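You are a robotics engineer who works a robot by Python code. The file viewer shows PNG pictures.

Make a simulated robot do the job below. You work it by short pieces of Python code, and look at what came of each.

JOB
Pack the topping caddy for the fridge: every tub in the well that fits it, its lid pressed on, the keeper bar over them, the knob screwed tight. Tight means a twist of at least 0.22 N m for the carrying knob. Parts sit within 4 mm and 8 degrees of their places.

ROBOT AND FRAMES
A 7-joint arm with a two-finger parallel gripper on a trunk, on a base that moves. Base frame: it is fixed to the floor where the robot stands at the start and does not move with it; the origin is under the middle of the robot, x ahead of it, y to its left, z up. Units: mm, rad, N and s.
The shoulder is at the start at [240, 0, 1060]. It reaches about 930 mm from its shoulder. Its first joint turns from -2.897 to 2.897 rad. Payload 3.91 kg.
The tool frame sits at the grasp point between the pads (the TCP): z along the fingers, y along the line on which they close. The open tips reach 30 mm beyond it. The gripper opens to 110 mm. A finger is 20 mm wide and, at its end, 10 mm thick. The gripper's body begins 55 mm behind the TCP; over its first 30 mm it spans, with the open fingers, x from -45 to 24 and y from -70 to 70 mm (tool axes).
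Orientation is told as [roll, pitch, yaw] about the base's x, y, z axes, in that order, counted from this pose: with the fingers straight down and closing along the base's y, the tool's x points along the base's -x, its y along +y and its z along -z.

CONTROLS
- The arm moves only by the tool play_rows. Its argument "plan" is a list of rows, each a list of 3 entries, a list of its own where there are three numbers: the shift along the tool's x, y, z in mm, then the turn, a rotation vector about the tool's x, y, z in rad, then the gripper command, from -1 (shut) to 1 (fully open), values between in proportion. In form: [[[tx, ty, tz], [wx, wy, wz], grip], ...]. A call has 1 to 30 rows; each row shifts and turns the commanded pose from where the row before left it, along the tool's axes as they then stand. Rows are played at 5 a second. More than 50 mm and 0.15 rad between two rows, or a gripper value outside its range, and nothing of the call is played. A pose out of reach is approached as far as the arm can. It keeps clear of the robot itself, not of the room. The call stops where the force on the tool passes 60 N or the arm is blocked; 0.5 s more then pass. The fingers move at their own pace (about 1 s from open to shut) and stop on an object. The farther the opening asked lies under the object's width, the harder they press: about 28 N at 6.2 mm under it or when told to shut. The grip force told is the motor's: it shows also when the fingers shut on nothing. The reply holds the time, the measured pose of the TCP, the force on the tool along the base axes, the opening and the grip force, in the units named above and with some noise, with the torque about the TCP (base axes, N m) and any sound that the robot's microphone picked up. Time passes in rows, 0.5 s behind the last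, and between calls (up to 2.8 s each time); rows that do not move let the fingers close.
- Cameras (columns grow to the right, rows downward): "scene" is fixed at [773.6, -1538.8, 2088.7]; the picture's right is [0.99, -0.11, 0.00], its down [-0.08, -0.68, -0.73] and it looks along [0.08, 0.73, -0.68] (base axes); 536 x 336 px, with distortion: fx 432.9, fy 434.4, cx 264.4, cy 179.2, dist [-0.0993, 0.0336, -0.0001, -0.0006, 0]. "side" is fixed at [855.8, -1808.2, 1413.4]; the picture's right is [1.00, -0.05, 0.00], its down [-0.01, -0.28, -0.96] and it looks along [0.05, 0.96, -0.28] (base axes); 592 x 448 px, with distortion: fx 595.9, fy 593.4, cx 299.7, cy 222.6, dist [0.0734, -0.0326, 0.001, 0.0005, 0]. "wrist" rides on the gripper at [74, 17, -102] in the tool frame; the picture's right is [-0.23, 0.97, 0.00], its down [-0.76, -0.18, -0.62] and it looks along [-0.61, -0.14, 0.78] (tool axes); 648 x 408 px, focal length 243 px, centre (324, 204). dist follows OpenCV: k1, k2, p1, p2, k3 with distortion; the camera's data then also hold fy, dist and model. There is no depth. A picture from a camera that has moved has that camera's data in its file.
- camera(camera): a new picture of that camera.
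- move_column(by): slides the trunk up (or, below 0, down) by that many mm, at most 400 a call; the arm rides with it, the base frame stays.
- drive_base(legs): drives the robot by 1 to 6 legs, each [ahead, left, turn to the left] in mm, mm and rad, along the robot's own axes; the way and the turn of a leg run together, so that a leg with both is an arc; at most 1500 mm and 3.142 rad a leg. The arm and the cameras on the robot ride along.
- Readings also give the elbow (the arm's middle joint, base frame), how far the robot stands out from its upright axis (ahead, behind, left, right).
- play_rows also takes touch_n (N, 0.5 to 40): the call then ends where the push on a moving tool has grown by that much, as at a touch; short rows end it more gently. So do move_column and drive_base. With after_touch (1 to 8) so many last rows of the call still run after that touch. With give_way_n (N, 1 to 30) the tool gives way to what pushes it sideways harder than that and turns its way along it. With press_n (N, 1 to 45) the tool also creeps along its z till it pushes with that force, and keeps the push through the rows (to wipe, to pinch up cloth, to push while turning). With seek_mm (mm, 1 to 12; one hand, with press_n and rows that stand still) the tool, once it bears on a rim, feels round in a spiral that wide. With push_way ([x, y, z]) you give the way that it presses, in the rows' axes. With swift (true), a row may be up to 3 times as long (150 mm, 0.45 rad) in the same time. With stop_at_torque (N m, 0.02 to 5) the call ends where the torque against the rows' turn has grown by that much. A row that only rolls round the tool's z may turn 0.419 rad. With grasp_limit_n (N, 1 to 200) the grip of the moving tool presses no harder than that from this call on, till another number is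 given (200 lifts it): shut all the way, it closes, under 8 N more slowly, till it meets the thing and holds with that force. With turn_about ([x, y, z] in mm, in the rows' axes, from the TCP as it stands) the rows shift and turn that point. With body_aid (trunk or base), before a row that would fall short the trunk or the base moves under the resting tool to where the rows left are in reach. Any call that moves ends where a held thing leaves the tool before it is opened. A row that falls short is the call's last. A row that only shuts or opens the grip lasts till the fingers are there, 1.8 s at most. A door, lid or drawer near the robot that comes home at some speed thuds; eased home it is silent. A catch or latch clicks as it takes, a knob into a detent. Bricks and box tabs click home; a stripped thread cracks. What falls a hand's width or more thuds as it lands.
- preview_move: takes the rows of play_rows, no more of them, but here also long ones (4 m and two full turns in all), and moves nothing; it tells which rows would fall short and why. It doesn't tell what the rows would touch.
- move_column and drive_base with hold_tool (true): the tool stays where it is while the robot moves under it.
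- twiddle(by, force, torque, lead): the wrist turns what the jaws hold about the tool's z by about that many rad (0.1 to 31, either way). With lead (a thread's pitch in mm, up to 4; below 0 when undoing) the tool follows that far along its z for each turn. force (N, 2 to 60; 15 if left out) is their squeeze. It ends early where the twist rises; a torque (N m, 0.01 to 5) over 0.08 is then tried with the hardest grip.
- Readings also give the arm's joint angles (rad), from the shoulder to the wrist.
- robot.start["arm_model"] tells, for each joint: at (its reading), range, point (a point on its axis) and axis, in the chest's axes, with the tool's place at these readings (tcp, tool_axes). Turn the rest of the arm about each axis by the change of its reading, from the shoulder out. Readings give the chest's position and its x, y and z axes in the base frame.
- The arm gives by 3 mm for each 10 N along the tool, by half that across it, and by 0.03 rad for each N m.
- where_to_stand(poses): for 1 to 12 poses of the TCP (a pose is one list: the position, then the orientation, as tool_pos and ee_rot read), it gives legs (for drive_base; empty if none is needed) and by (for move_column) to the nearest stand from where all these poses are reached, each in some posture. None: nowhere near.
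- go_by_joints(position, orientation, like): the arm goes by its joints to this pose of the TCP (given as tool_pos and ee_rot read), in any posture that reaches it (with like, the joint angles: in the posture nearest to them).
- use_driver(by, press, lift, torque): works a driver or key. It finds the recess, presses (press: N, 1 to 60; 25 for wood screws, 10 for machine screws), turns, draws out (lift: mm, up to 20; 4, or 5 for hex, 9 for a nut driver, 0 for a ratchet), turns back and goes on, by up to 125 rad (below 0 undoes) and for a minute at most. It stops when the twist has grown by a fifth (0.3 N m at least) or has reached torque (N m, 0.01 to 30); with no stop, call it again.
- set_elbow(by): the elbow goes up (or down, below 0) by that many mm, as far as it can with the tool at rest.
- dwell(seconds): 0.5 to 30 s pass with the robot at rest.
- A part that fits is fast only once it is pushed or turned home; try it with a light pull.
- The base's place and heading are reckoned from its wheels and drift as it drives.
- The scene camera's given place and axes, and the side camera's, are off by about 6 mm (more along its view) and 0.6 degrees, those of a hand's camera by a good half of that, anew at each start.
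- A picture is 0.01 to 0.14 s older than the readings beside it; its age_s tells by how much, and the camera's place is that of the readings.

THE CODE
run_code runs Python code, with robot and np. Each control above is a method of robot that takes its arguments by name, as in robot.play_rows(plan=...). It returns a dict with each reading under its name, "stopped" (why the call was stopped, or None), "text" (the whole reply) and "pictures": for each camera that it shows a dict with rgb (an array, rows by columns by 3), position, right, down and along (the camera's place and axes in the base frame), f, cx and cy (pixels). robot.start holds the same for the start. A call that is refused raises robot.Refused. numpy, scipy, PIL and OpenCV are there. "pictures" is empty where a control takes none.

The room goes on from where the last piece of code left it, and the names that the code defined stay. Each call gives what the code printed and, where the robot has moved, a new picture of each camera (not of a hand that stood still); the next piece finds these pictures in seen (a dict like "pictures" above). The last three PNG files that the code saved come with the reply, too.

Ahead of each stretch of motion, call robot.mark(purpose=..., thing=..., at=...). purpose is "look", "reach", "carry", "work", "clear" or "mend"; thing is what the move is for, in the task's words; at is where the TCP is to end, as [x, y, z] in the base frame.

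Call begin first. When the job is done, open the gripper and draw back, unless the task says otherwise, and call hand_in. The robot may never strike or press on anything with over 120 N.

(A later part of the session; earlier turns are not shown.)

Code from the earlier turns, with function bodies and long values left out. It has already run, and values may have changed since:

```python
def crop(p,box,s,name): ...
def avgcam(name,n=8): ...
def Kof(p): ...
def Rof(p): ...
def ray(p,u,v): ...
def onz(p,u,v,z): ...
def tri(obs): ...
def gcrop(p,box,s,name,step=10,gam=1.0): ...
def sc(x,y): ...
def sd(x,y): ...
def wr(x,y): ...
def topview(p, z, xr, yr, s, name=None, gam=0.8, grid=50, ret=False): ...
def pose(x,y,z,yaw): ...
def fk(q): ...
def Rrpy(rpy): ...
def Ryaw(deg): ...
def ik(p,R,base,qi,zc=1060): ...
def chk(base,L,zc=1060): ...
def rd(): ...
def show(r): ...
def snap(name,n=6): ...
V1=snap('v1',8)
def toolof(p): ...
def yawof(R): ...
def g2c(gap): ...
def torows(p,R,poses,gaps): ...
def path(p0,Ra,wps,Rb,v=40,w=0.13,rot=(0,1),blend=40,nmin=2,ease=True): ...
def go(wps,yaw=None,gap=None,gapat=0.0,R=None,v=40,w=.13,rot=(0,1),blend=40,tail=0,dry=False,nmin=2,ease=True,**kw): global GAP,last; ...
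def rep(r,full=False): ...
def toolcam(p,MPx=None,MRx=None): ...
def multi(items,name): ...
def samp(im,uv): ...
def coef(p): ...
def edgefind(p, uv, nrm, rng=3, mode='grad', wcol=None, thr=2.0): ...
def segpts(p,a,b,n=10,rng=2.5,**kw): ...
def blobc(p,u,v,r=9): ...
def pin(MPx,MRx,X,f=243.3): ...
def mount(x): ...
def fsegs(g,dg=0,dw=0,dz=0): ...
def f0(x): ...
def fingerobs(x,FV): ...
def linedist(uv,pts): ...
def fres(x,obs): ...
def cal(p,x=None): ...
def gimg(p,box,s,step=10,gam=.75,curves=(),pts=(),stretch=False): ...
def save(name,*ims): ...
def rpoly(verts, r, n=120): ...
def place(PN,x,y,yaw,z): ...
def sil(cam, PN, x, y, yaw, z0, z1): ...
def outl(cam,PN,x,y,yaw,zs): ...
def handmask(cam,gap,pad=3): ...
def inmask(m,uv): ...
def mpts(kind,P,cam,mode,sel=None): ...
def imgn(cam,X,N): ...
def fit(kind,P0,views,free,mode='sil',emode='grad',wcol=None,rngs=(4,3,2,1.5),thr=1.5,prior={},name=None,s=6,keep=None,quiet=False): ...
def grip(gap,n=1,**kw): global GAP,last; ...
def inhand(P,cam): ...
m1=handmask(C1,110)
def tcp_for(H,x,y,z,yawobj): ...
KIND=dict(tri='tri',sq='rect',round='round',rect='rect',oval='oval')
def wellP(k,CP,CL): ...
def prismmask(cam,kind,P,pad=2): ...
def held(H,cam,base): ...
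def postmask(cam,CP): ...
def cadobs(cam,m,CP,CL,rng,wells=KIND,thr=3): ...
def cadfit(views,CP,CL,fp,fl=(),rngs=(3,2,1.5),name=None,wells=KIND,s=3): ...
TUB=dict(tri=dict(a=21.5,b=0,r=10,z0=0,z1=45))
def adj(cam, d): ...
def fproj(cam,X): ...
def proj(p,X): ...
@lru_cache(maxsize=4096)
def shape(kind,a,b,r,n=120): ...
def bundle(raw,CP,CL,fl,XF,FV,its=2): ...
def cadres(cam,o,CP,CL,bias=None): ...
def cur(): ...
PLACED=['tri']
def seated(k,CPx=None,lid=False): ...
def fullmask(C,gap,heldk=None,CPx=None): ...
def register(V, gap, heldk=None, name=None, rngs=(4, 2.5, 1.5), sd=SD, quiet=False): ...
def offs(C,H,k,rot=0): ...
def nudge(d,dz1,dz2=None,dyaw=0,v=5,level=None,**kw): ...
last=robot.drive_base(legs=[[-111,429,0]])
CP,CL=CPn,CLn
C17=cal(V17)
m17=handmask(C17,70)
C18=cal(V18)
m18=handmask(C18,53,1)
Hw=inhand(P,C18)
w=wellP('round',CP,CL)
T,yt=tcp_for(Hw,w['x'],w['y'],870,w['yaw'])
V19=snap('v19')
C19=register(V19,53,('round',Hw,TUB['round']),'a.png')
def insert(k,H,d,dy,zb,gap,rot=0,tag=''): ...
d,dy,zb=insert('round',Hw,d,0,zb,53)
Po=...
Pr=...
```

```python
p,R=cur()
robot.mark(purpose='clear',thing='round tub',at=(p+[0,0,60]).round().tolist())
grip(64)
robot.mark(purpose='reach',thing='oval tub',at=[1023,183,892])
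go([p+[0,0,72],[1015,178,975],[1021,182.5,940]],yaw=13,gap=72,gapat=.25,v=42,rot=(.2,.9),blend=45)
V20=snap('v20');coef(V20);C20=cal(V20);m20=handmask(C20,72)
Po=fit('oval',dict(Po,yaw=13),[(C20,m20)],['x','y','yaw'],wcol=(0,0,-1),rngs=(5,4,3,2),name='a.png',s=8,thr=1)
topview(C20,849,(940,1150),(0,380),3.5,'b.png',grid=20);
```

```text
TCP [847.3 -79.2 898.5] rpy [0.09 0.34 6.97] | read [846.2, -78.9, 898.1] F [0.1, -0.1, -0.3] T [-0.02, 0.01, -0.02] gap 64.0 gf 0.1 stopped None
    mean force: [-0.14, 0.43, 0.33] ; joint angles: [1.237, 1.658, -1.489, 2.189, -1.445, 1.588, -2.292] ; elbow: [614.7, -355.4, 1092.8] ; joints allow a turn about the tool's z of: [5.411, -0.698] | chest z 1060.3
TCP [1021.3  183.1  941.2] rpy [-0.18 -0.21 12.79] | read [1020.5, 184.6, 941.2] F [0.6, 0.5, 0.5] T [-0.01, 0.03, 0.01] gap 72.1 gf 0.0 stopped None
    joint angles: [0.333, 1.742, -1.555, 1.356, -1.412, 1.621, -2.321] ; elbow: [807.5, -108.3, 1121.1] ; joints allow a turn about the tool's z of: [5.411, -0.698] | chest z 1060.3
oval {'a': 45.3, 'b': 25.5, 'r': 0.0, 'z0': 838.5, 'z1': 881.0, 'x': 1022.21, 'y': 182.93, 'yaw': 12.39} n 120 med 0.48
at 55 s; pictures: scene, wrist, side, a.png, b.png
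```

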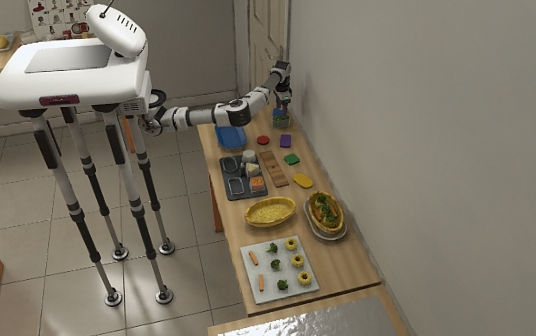

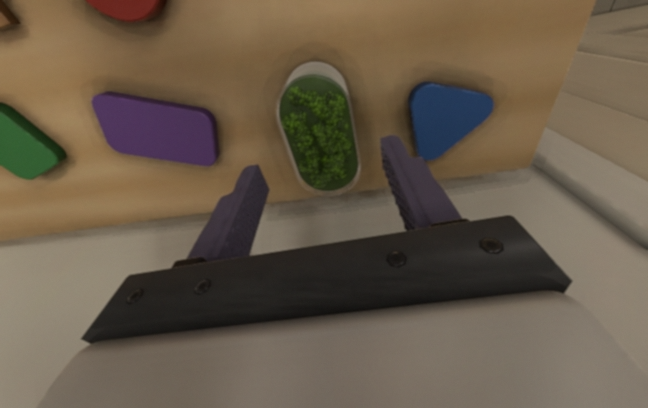

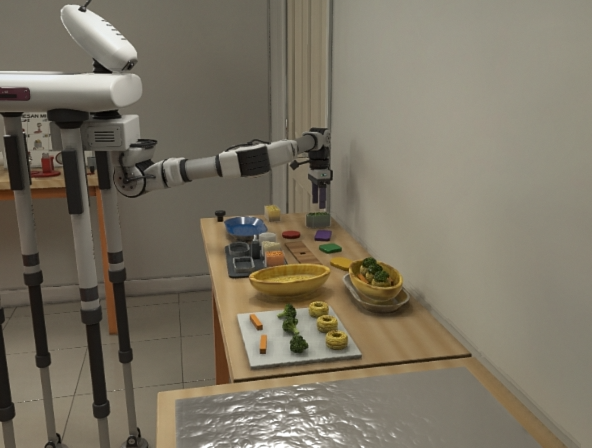

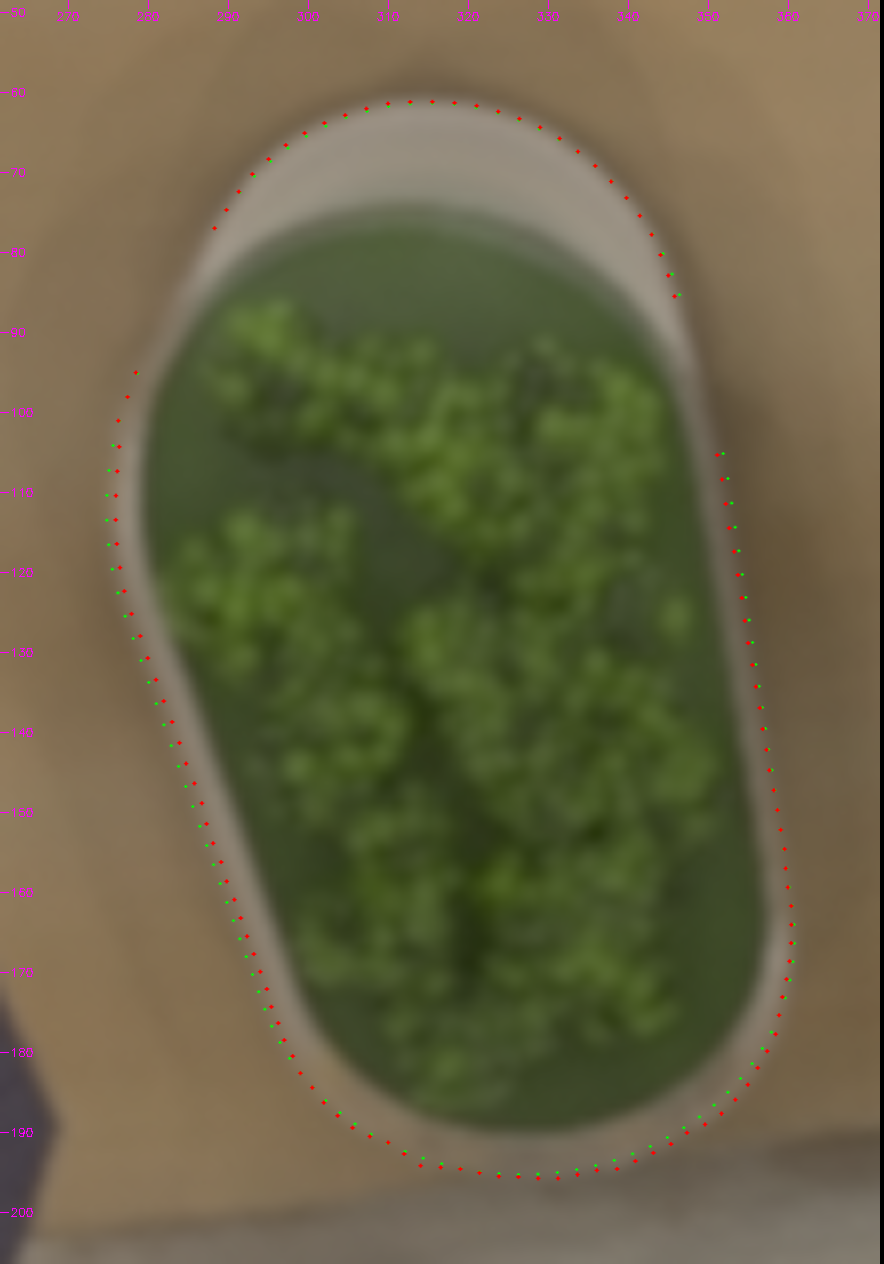

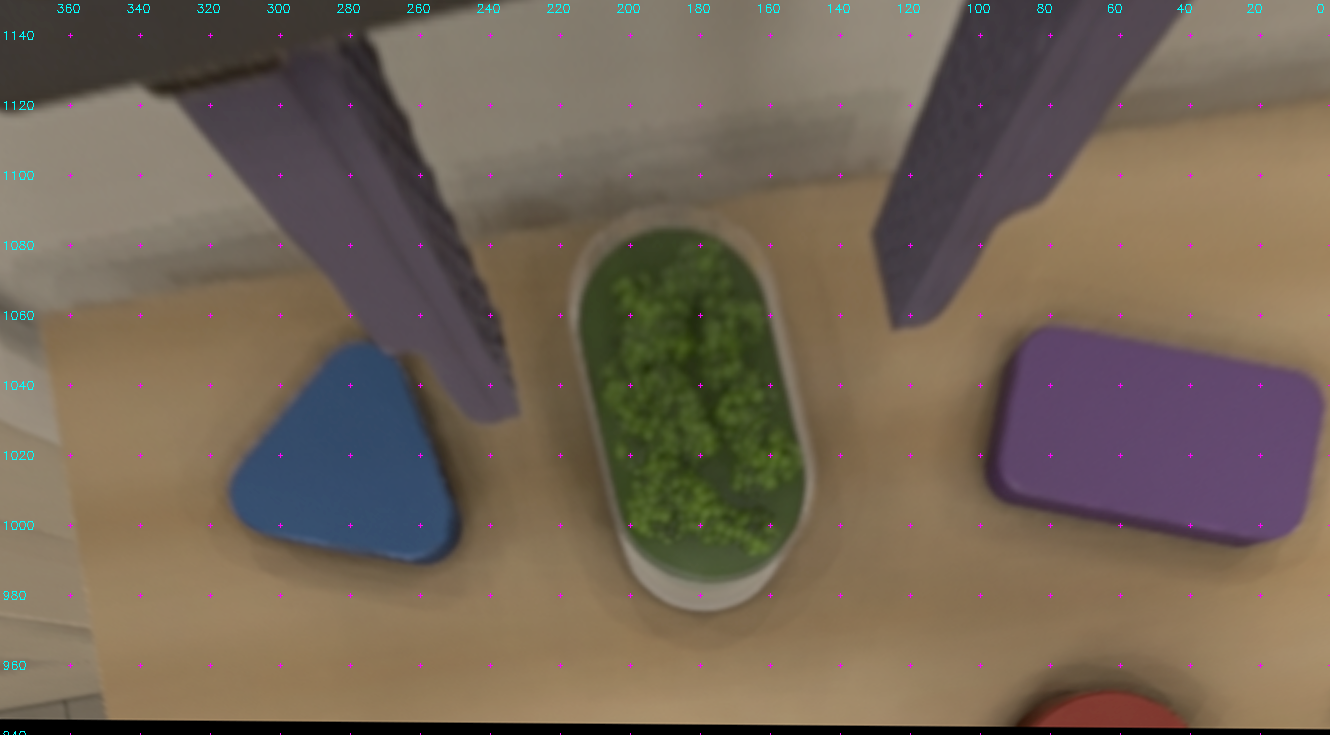

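```python
go([1022.2,183,892.5],yaw=12.4,v=18);
grip(0);
V21=snap('v21');coef(V21);C21=cal(V21);m21=handmask(C21,49,1)
P=fit('oval',dict(Po,z0=838.7,yaw=yawof(C21['tR'])[2]),[(C21,m21)],['x','y'],wcol=(-.3,0,-1),rngs=(3,2,1.5),name='a.png',s=7,keep=lambda X,N,sel,cam:sel)
Ho=inhand(P,C21);print(Ho)
fit('oval',dict(P,a=44.3,b=24.5,z1=884),[(C21,m21)],['x','y','yaw'],mode='top',wcol=(1,1,1),rngs=(2,1.5),keep=lambda X,N,sel,cam:N[:,0]>-.2);
```

```text
TCP [1022.5  180.6  892.6] rpy [-0.02  0.17 12.68] | read [1023.2, 182.7, 891.5] F [0.6, -1.2, 0.2] T [0.0, -0.01, 0.01] gap 72.1 gf 0.1 stopped None
    joint angles: [0.335, 1.677, -1.604, 1.365, -1.457, 1.562, -2.321] ; elbow: [811.4, -110.2, 1097.9] ; joints allow a turn about the tool's z of: [5.585, -0.698] | chest z 1060.3
TCP [1022.4  180.7  892.7] rpy [-1.000e-02  1.400e-01  1.269e+01] | read [1023.1, 182.7, 891.6] F [-0.1, -0.2, 0.3] T [0.01, -0.01, 0.01] gap 49.4 gf 28.1 stopped None
    mean force: [-0.15, -0.14, 0.0] ; joint angles: [0.335, 1.677, -1.604, 1.365, -1.457, 1.562, -2.32] ; elbow: [811.4, -110.2, 1097.9] ; joints allow a turn about the tool's z of: [5.585, -0.698] | chest z 1060.3
oval {'a': 45.3, 'b': 25.5, 'r': 0.0, 'z0': 838.7, 'z1': 881.0, 'x': 1021.28, 'y': 180.05, 'yaw': 12.69} n 27 med 0.04
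{'p': array([ 1.10796596, -0.3373742 , 54.02469571]), 'yaw': np.float64(0.0)}
oval {'a': 44.3, 'b': 24.5, 'r': 0.0, 'z0': 838.7, 'z1': 884.0, 'x': 1032.58, 'y': 173.0, 'yaw': 47.02} n 15 med 0.31
at 57 s; pictures: scene, wrist, side, a.png
```

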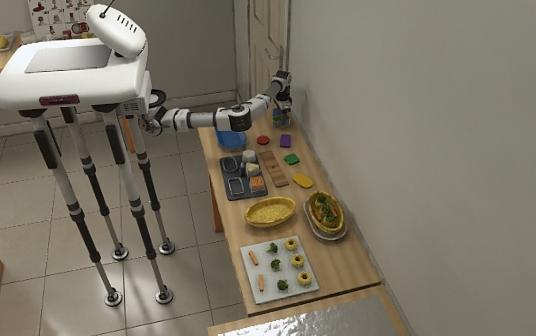

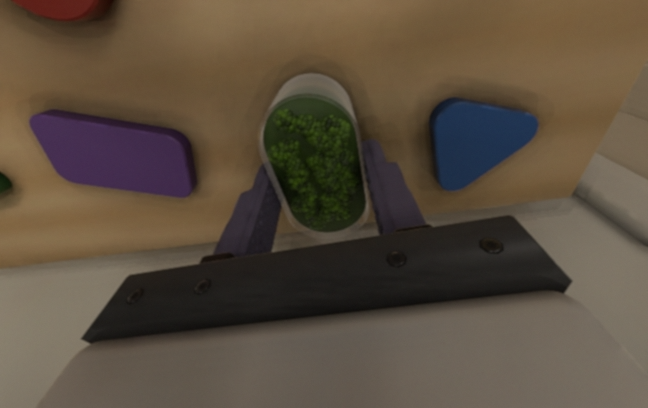

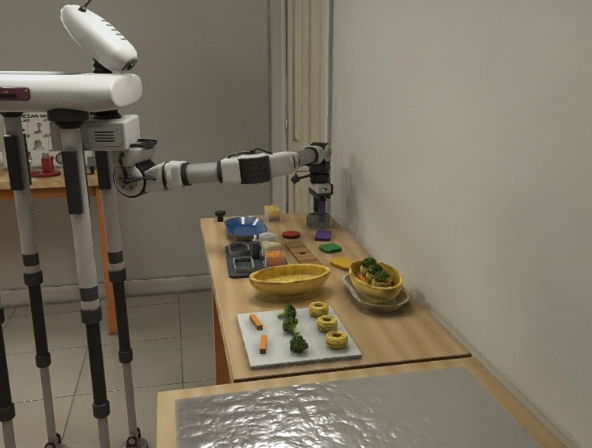

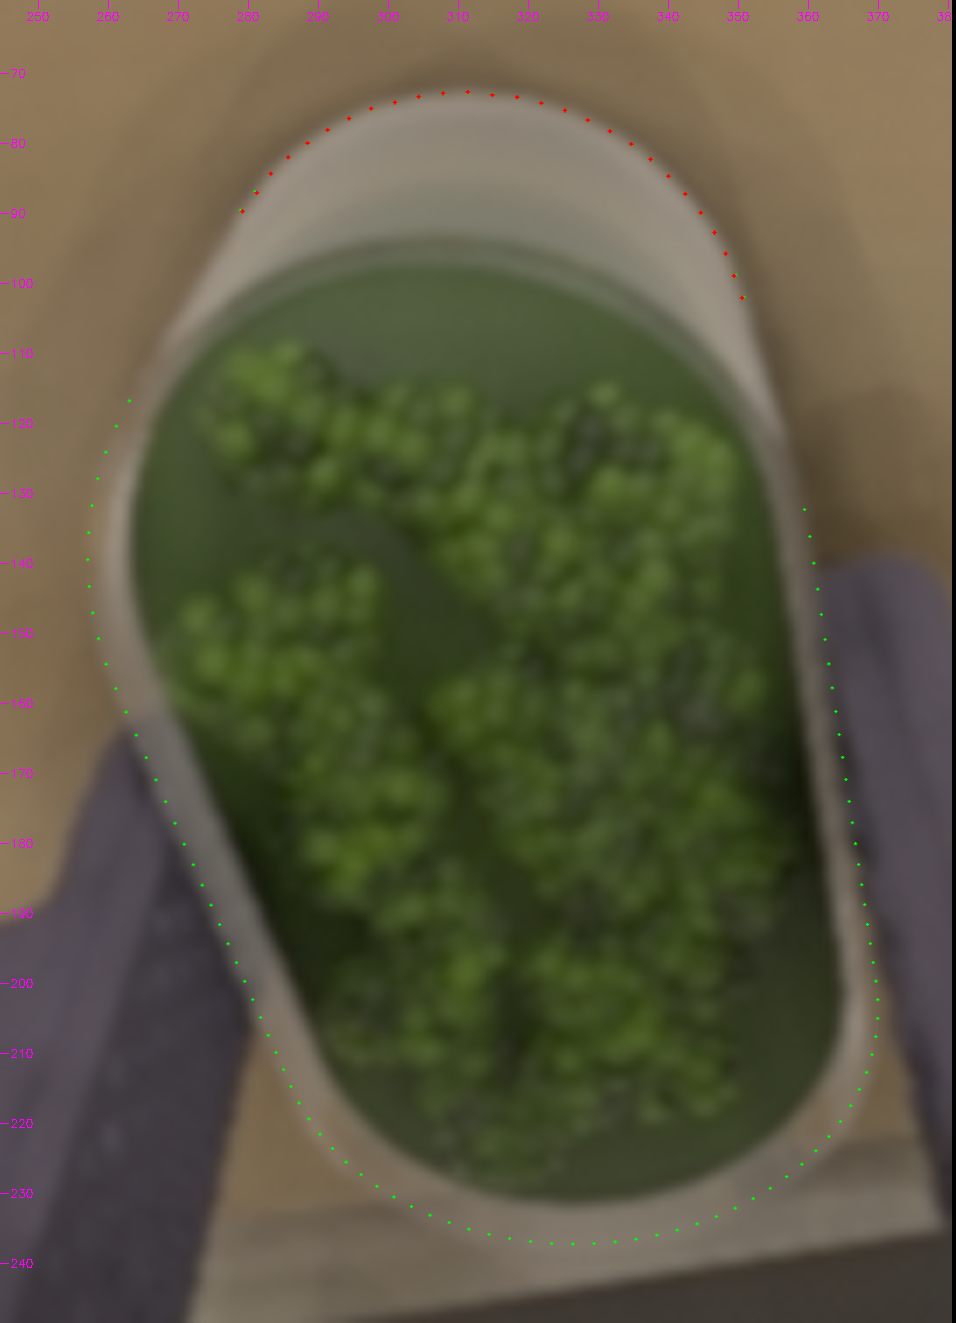

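```python
Ho['p']=np.array([1.2,-.1,53.6])
w=wellP('oval',CP,CL);T,yt=tcp_for(Ho,w['x'],w['y'],870,w['yaw']-180);print(T,yt)
robot.mark(purpose='carry',thing='oval tub',at=(T-[0,0,24]).round().tolist())
go([[1016,178,978],[T[0],T[1],978],T],yaw=yt,v=38,w=.14,rot=(.17,.85),blend=45,tail=1);
V22=snap('v22');C22=register(V22,49,('oval',Ho,TUB['oval']),'a.png');d,dy,zb=offs(C22,Ho,'oval',-180)
S1=avgcam('side',4);S2=avgcam('scene',4)
save('b.png',gimg(S1,(190,150,330,290),6),gimg(S2,(180,90,290,210),7))
```

```text
[ 761.60222516 -108.86609435  923.6       ] -83.42620087675029
TCP [ 760.9 -108.   923.7] rpy [  0.15   0.21 -83.65] | read [762.4, -107.6, 923.4] F [-0.1, -0.4, -2.3] T [-0.01, -0.02, 0.05] gap 49.4 gf 27.4 stopped None
    joint angles: [1.524, 1.843, -1.428, 2.428, -1.285, 1.452, -0.761] ; elbow: [519.0, -373.7, 1159.1] ; joints allow a turn about the tool's z of: [0.873, -2.269] | chest z 1057.8
register [ 0.91  0.6   0.01 -0.02 -0.03 -0.12] {'tri': 40, 'round': 65, 'rect': 5, 'oval': 32} med 0.11
to go [-0.36 -1.61] yaw 0.35 bottom z 870.1 rpy [  0.18   0.18 -83.78]
at 61 s; pictures: scene, wrist, side, a.png, b.png
```

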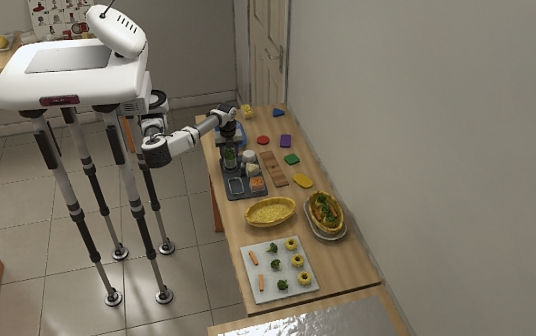

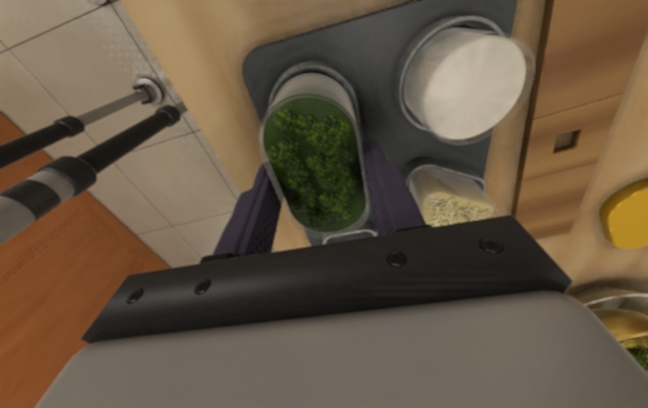

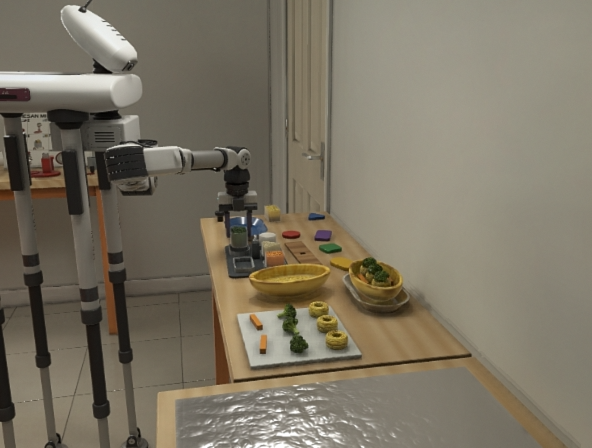

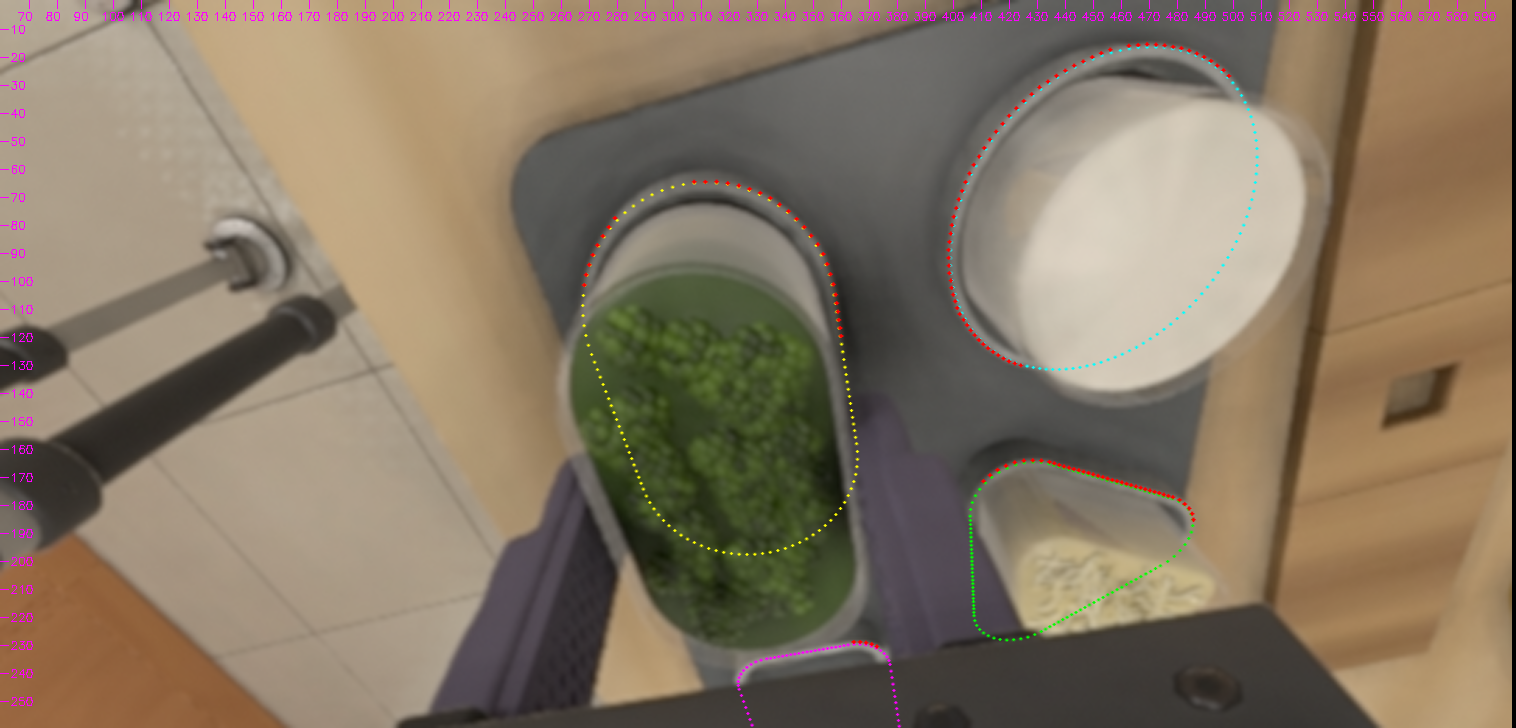

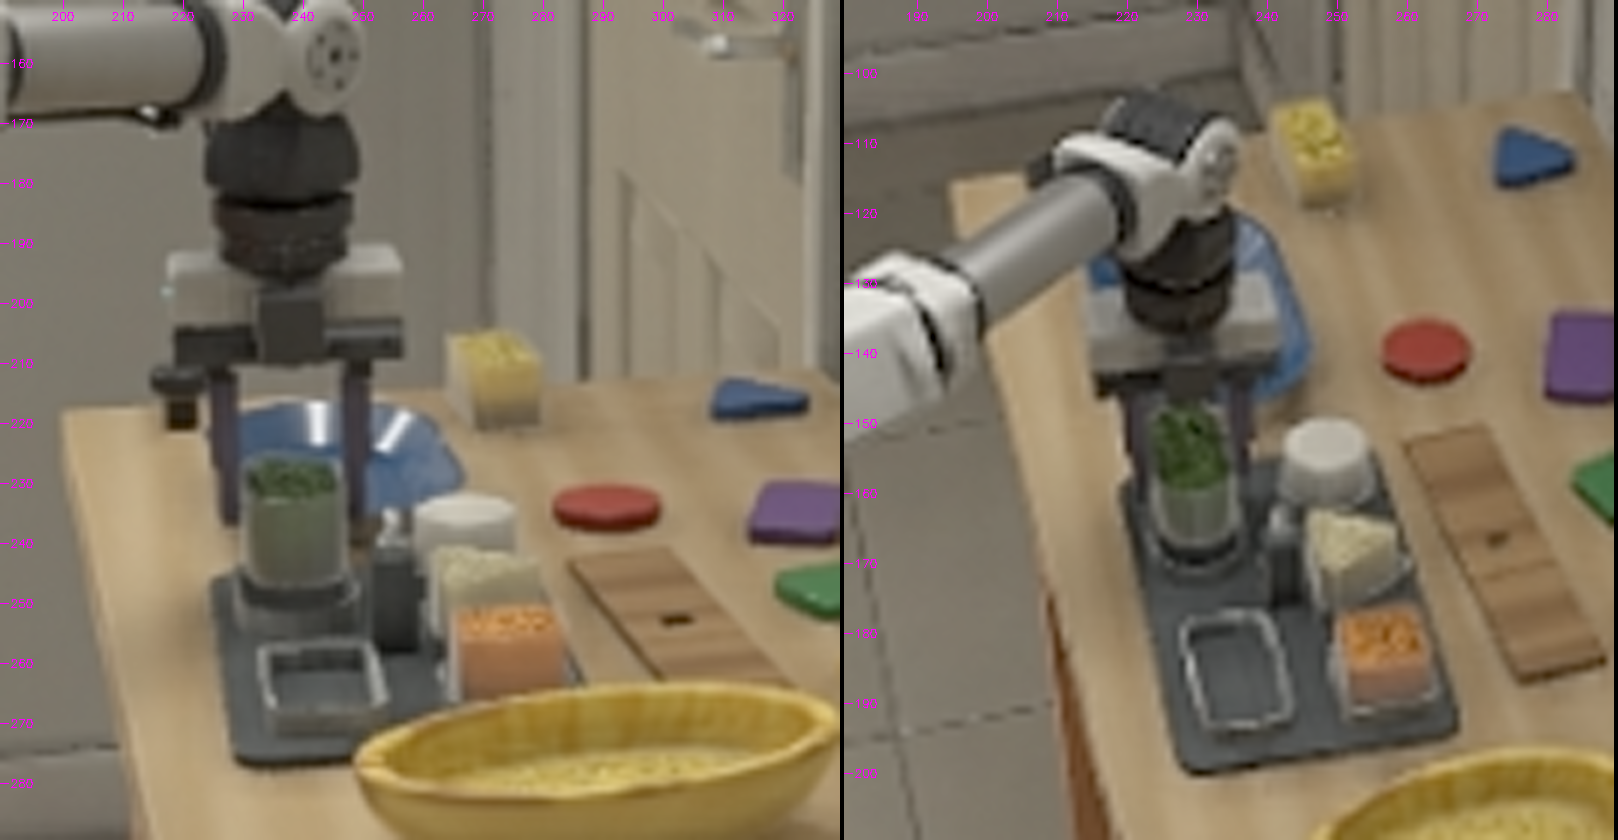

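```python
d,dy,zb=insert('oval',Ho,d,dy,zb,49,rot=-180)
```

```text
TCP [ 760.6 -110.3  915.3] rpy [  0.15   0.17 -83.57] | read [760.6, -108.2, 913.9] F [-0.5, 0.6, -1.7] T [0.03, -0.01, 0.01] gap 49.4 gf 28.0 stopped None
    joint angles: [1.527, 1.833, -1.456, 2.436, -1.312, 1.44, -0.759] ; elbow: [516.4, -375.7, 1157.2] ; joints allow a turn about the tool's z of: [1.047, -2.269] | chest z 1057.9
register [-0.    1.4  -0.96 -0.02  0.03 -0.19] {'tri': 42, 'round': 63, 'oval': 39} med 0.12
to go [ 0.89 -0.09] yaw 0.33 bottom z 860.8 rpy [  0.12   0.15 -83.76]
TCP [ 760.2 -109.3  900.6] rpy [  0.24   0.13 -83.09] | read [760.4, -108.3, 899.6] F [1.2, -0.1, 0.9] T [-0.07, 0.0, 0.0] gap 49.4 gf 27.7 stopped stopped in row 5: the force on the tool changed by as much as was asked; the commanded pose now lies on the row's line, as far along as the tool got
    joint angles: [1.517, 1.82, -1.497, 2.443, -1.354, 1.422, -0.756] ; elbow: [519.4, -373.8, 1148.3] ; joints allow a turn about the tool's z of: [1.396, -2.269] ; stopped in row 5: the force on the tool changed by as much as was asked; the commanded pose now lies on the row's line, as far along as the tool got | chest z 1057.8
register [ 0.96  0.83 -0.29  0.01  0.01 -0.18] {'tri': 41, 'round': 65, 'oval': 30} med 0.13
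to go [ 0.22 -0.51] yaw -0.16 bottom z 846.7 rpy [  0.24   0.14 -83.26]
at 64 s; pictures: scene, wrist, side
```

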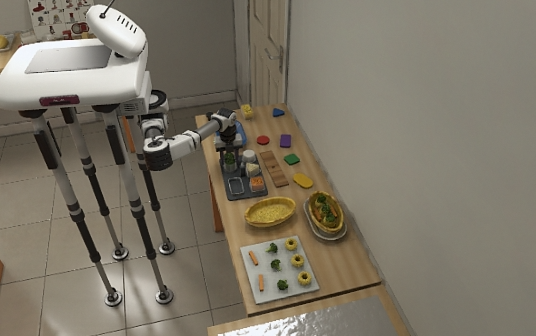

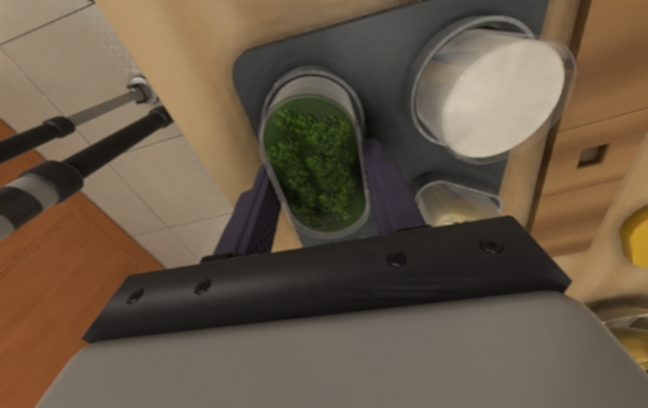

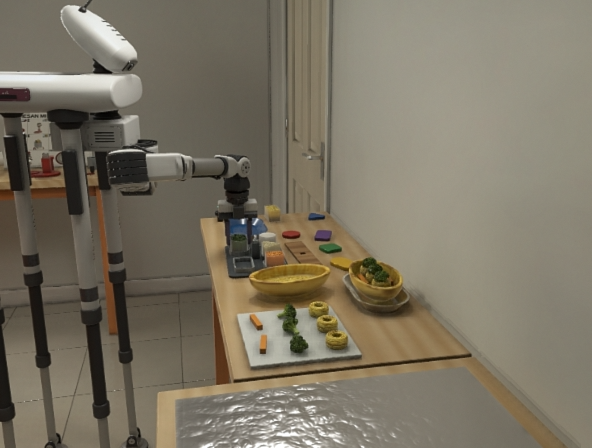

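```python
PLACED.append('oval')
p,R=cur()
robot.mark(purpose='clear',thing='oval tub',at=(p+[0,0,60]).round().tolist())
grip(60)
robot.mark(purpose='reach',thing='oblong tub',at=[863,276,892])
go([p+[0,0,72],[860,270,975],[863,276.4,938]],yaw=-77.7,gap=68,gapat=.2,v=44,rot=(.2,.9),blend=45)
V23=snap('v23');coef(V23);C23=cal(V23);m23=handmask(C23,68)
Pr=fit('rect',dict(Pr,yaw=Pr['yaw']-180,z1=880),[(C23,m23)],['x','y','yaw'],wcol=(0,0,-1),rngs=(4,3,2),name='a.png',s=8,thr=1)
```

```text
TCP [ 759.7 -108.1  900.4] rpy [ 2.900e-01  8.000e-02 -8.303e+01] | read [760.0, -106.7, 900.1] F [-1.4, 0.2, -1.2] T [-0.03, 0.0, 0.0] gap 60.4 gf 0.0 stopped None
    mean force: [0.94, -0.99, 0.19] ; joint angles: [1.515, 1.82, -1.497, 2.447, -1.354, 1.422, -0.75] ; elbow: [520.2, -376.8, 1147.8] ; joints allow a turn about the tool's z of: [1.396, -2.269] | chest z 1057.8
TCP [862.4 273.7 938.4] rpy [ -0.08   0.33 -77.61] | read [862.0, 275.6, 938.4] F [-0.2, -0.2, 0.4] T [0.01, 0.0, -0.01] gap 68.3 gf 0.1 stopped None
    joint angles: [0.267, 1.826, -1.566, 1.768, -1.318, 1.522, -0.274] ; elbow: [805.4, -84.2, 1149.6] ; joints allow a turn about the tool's z of: [3.316, -2.618] | chest z 1059.5
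rect {'a': 42.3, 'b': 22.4, 'r': 8.4, 'z0': 838.5, 'z1': 880.0, 'x': 861.66, 'y': 274.87, 'yaw': -77.41} n 102 med 0.25
at 68 s; pictures: scene, wrist, side, a.png
```

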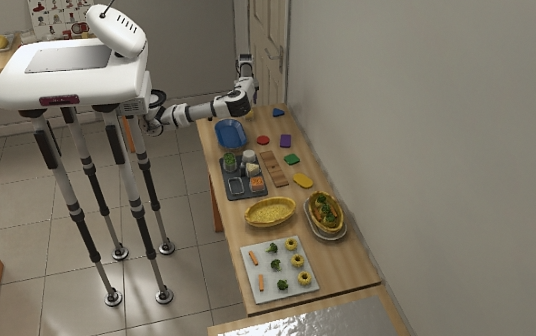

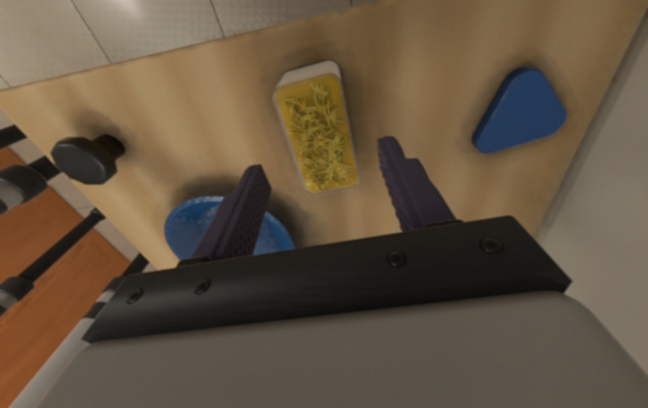

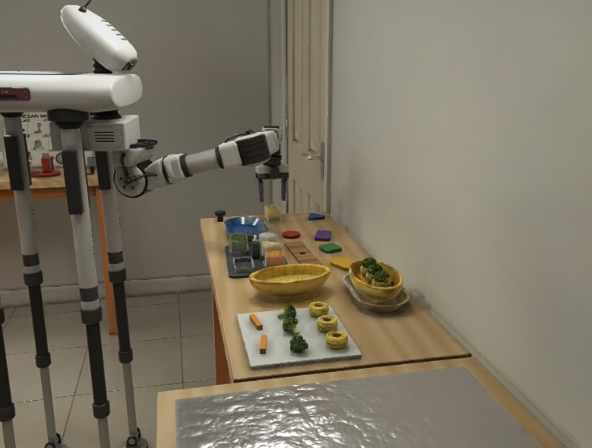

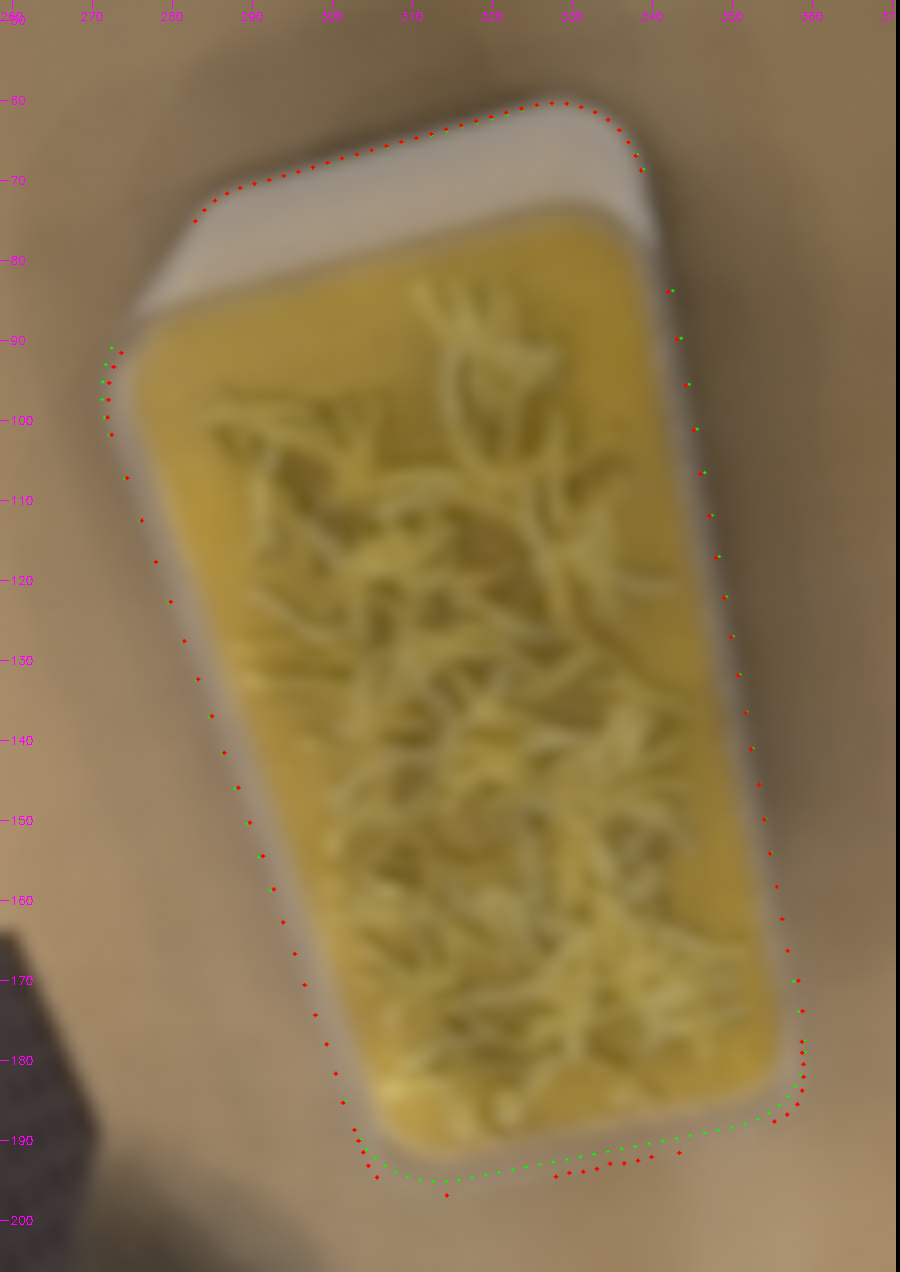

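```python
go([861.8,275.6,892.5],yaw=-77.5,v=18);
grip(0);
V24=snap('v24');coef(V24);C24=cal(V24);m24=handmask(C24,43,1)
P=fit('rect',dict(Pr,z0=838.7,yaw=yawof(C24['tR'])[2]),[(C24,m24)],['x','y'],wcol=(-.3,0,-1),rngs=(3,2,1.5),name='a.png',s=7,keep=lambda X,N,sel,cam:sel)
Hr=inhand(P,C24);print(Hr)
```

```text
TCP [862.9 274.  892.1] rpy [ -0.18  -0.23 -77.22] | read [862.5, 276.1, 892.7] F [0.3, -0.7, -0.1] T [0.0, -0.04, -0.01] gap 68.3 gf 0.1 stopped None
    joint angles: [0.255, 1.772, -1.637, 1.782, -1.384, 1.468, -0.269] ; elbow: [811.3, -81.6, 1130.2] ; joints allow a turn about the tool's z of: [3.316, -2.618] | chest z 1059.4
TCP [863.2 275.7 892.6] rpy [ -0.1   -0.12 -77.28] | read [863.1, 274.5, 892.8] F [-0.9, 0.0, -0.6] T [0.0, -0.01, -0.02] gap 43.4 gf 28.0 stopped None
    mean force: [-0.11, -0.1, 0.01] ; joint angles: [0.255, 1.772, -1.637, 1.78, -1.384, 1.468, -0.271] ; elbow: [811.3, -81.6, 1130.2] ; joints allow a turn about the tool's z of: [3.316, -2.618] | chest z 1059.4
rect {'a': 42.3, 'b': 22.4, 'r': 8.4, 'z0': 838.7, 'z1': 880.0, 'x': 862.77, 'y': 275.89, 'yaw': -77.28} n 34 med 0.05
{'p': array([ 0.38966832, -0.2535983 , 53.88589322]), 'yaw': np.float64(0.0)}
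at 70 s; pictures: scene, wrist, side, a.png
```

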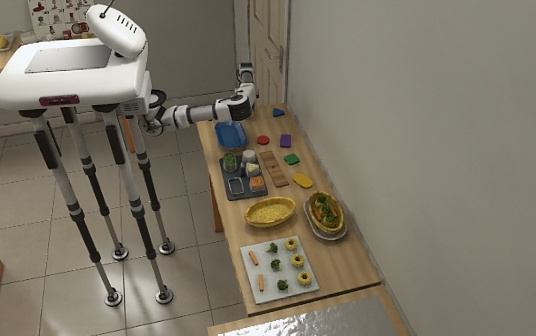

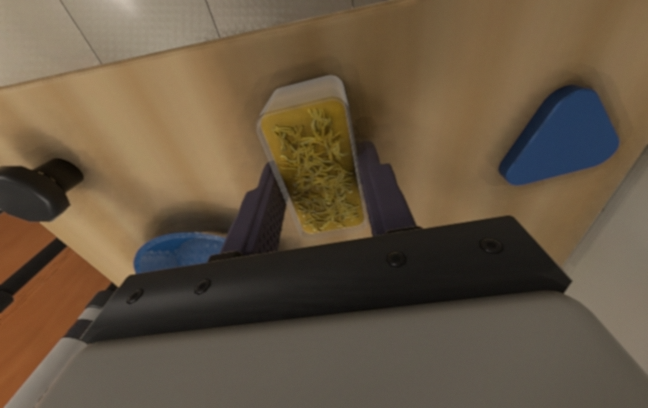

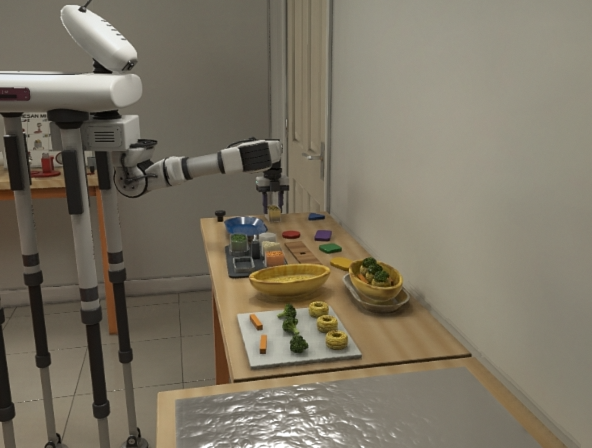

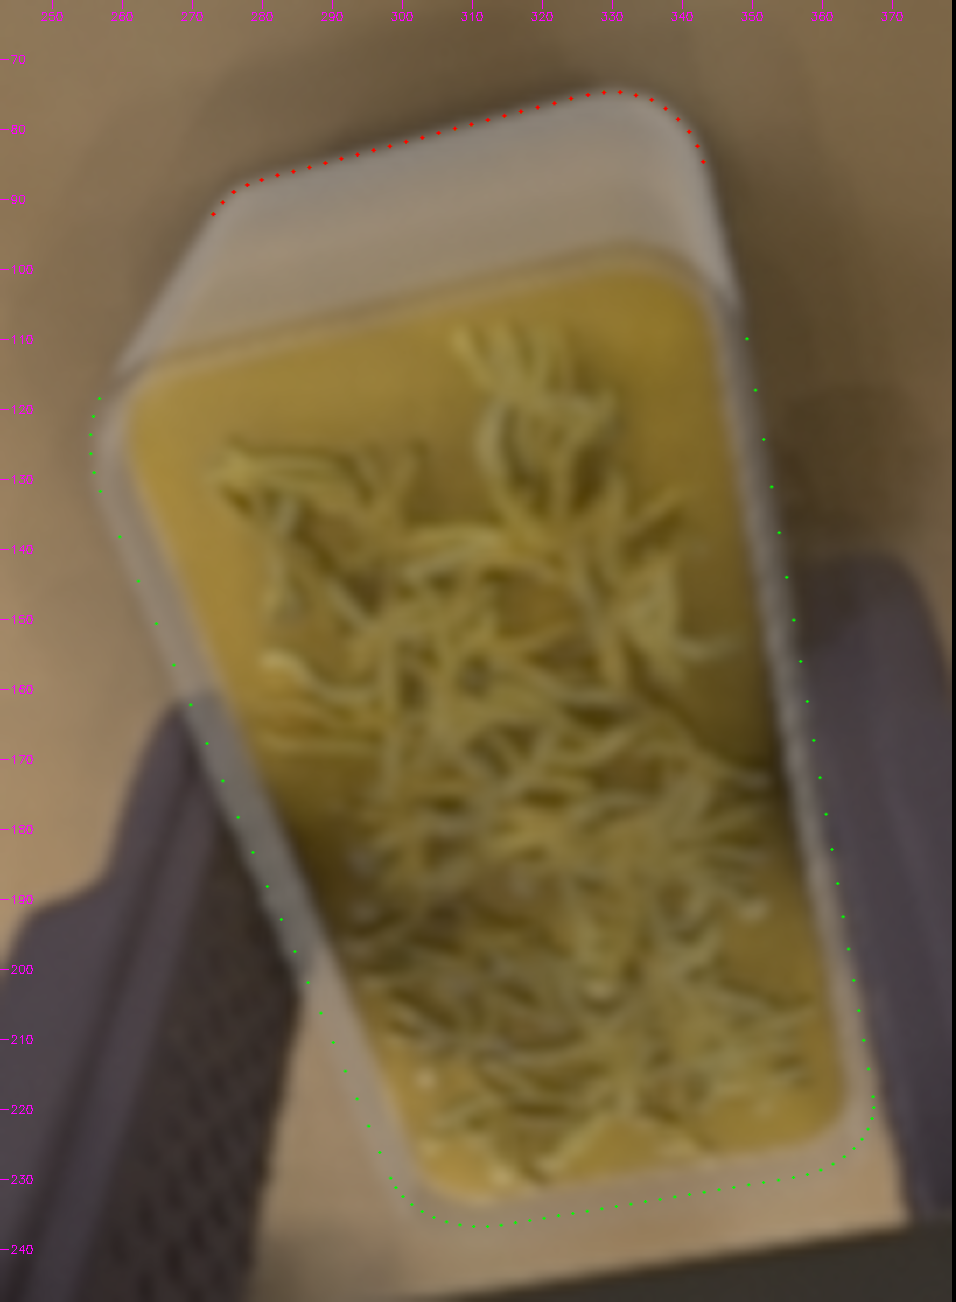

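```python
Hr['p']=np.array([.5,-.1,53.7])
w=wellP('rect',CP,CL);T,yt=tcp_for(Hr,w['x'],w['y'],870,w['yaw']-180);print(T,yt)
robot.mark(purpose='carry',thing='oblong tub',at=(T-[0,0,24]).round().tolist())
go([[861,270,996],[T[0],T[1],996],T],yaw=yt,v=42,rot=(.17,.8),blend=42,tail=1);
V25=snap('v25');C25=register(V25,43,('rect',Hr,TUB['rect']),'a.png');d,dy,zb=offs(C25,Hr,'rect',-180)
```

```text
[ 780.83004604 -246.90686758  923.7       ] -83.42620087675029
TCP [ 779.1 -247.3  922.2] rpy [  0.3    0.16 -83.45] | read [779.3, -247.1, 921.3] F [-0.1, 0.6, -1.3] T [-0.01, 0.0, 0.04] gap 43.4 gf 27.3 stopped None
    joint angles: [1.719, 1.658, -1.422, 2.199, -1.412, 1.634, -1.178] ; elbow: [448.7, -392.3, 1097.8] ; joints allow a turn about the tool's z of: [3.316, -1.745] | chest z 1059.5
register [ 0.26  0.96 -1.28  0.01  0.01 -0.26] {'tri': 12, 'sq': 62, 'rect': 46} med 0.08
to go [ 1.18 -0.74] yaw 0.28 bottom z 867.2 rpy [  0.29   0.17 -83.7 ]
at 75 s; pictures: scene, wrist, side, a.png
```

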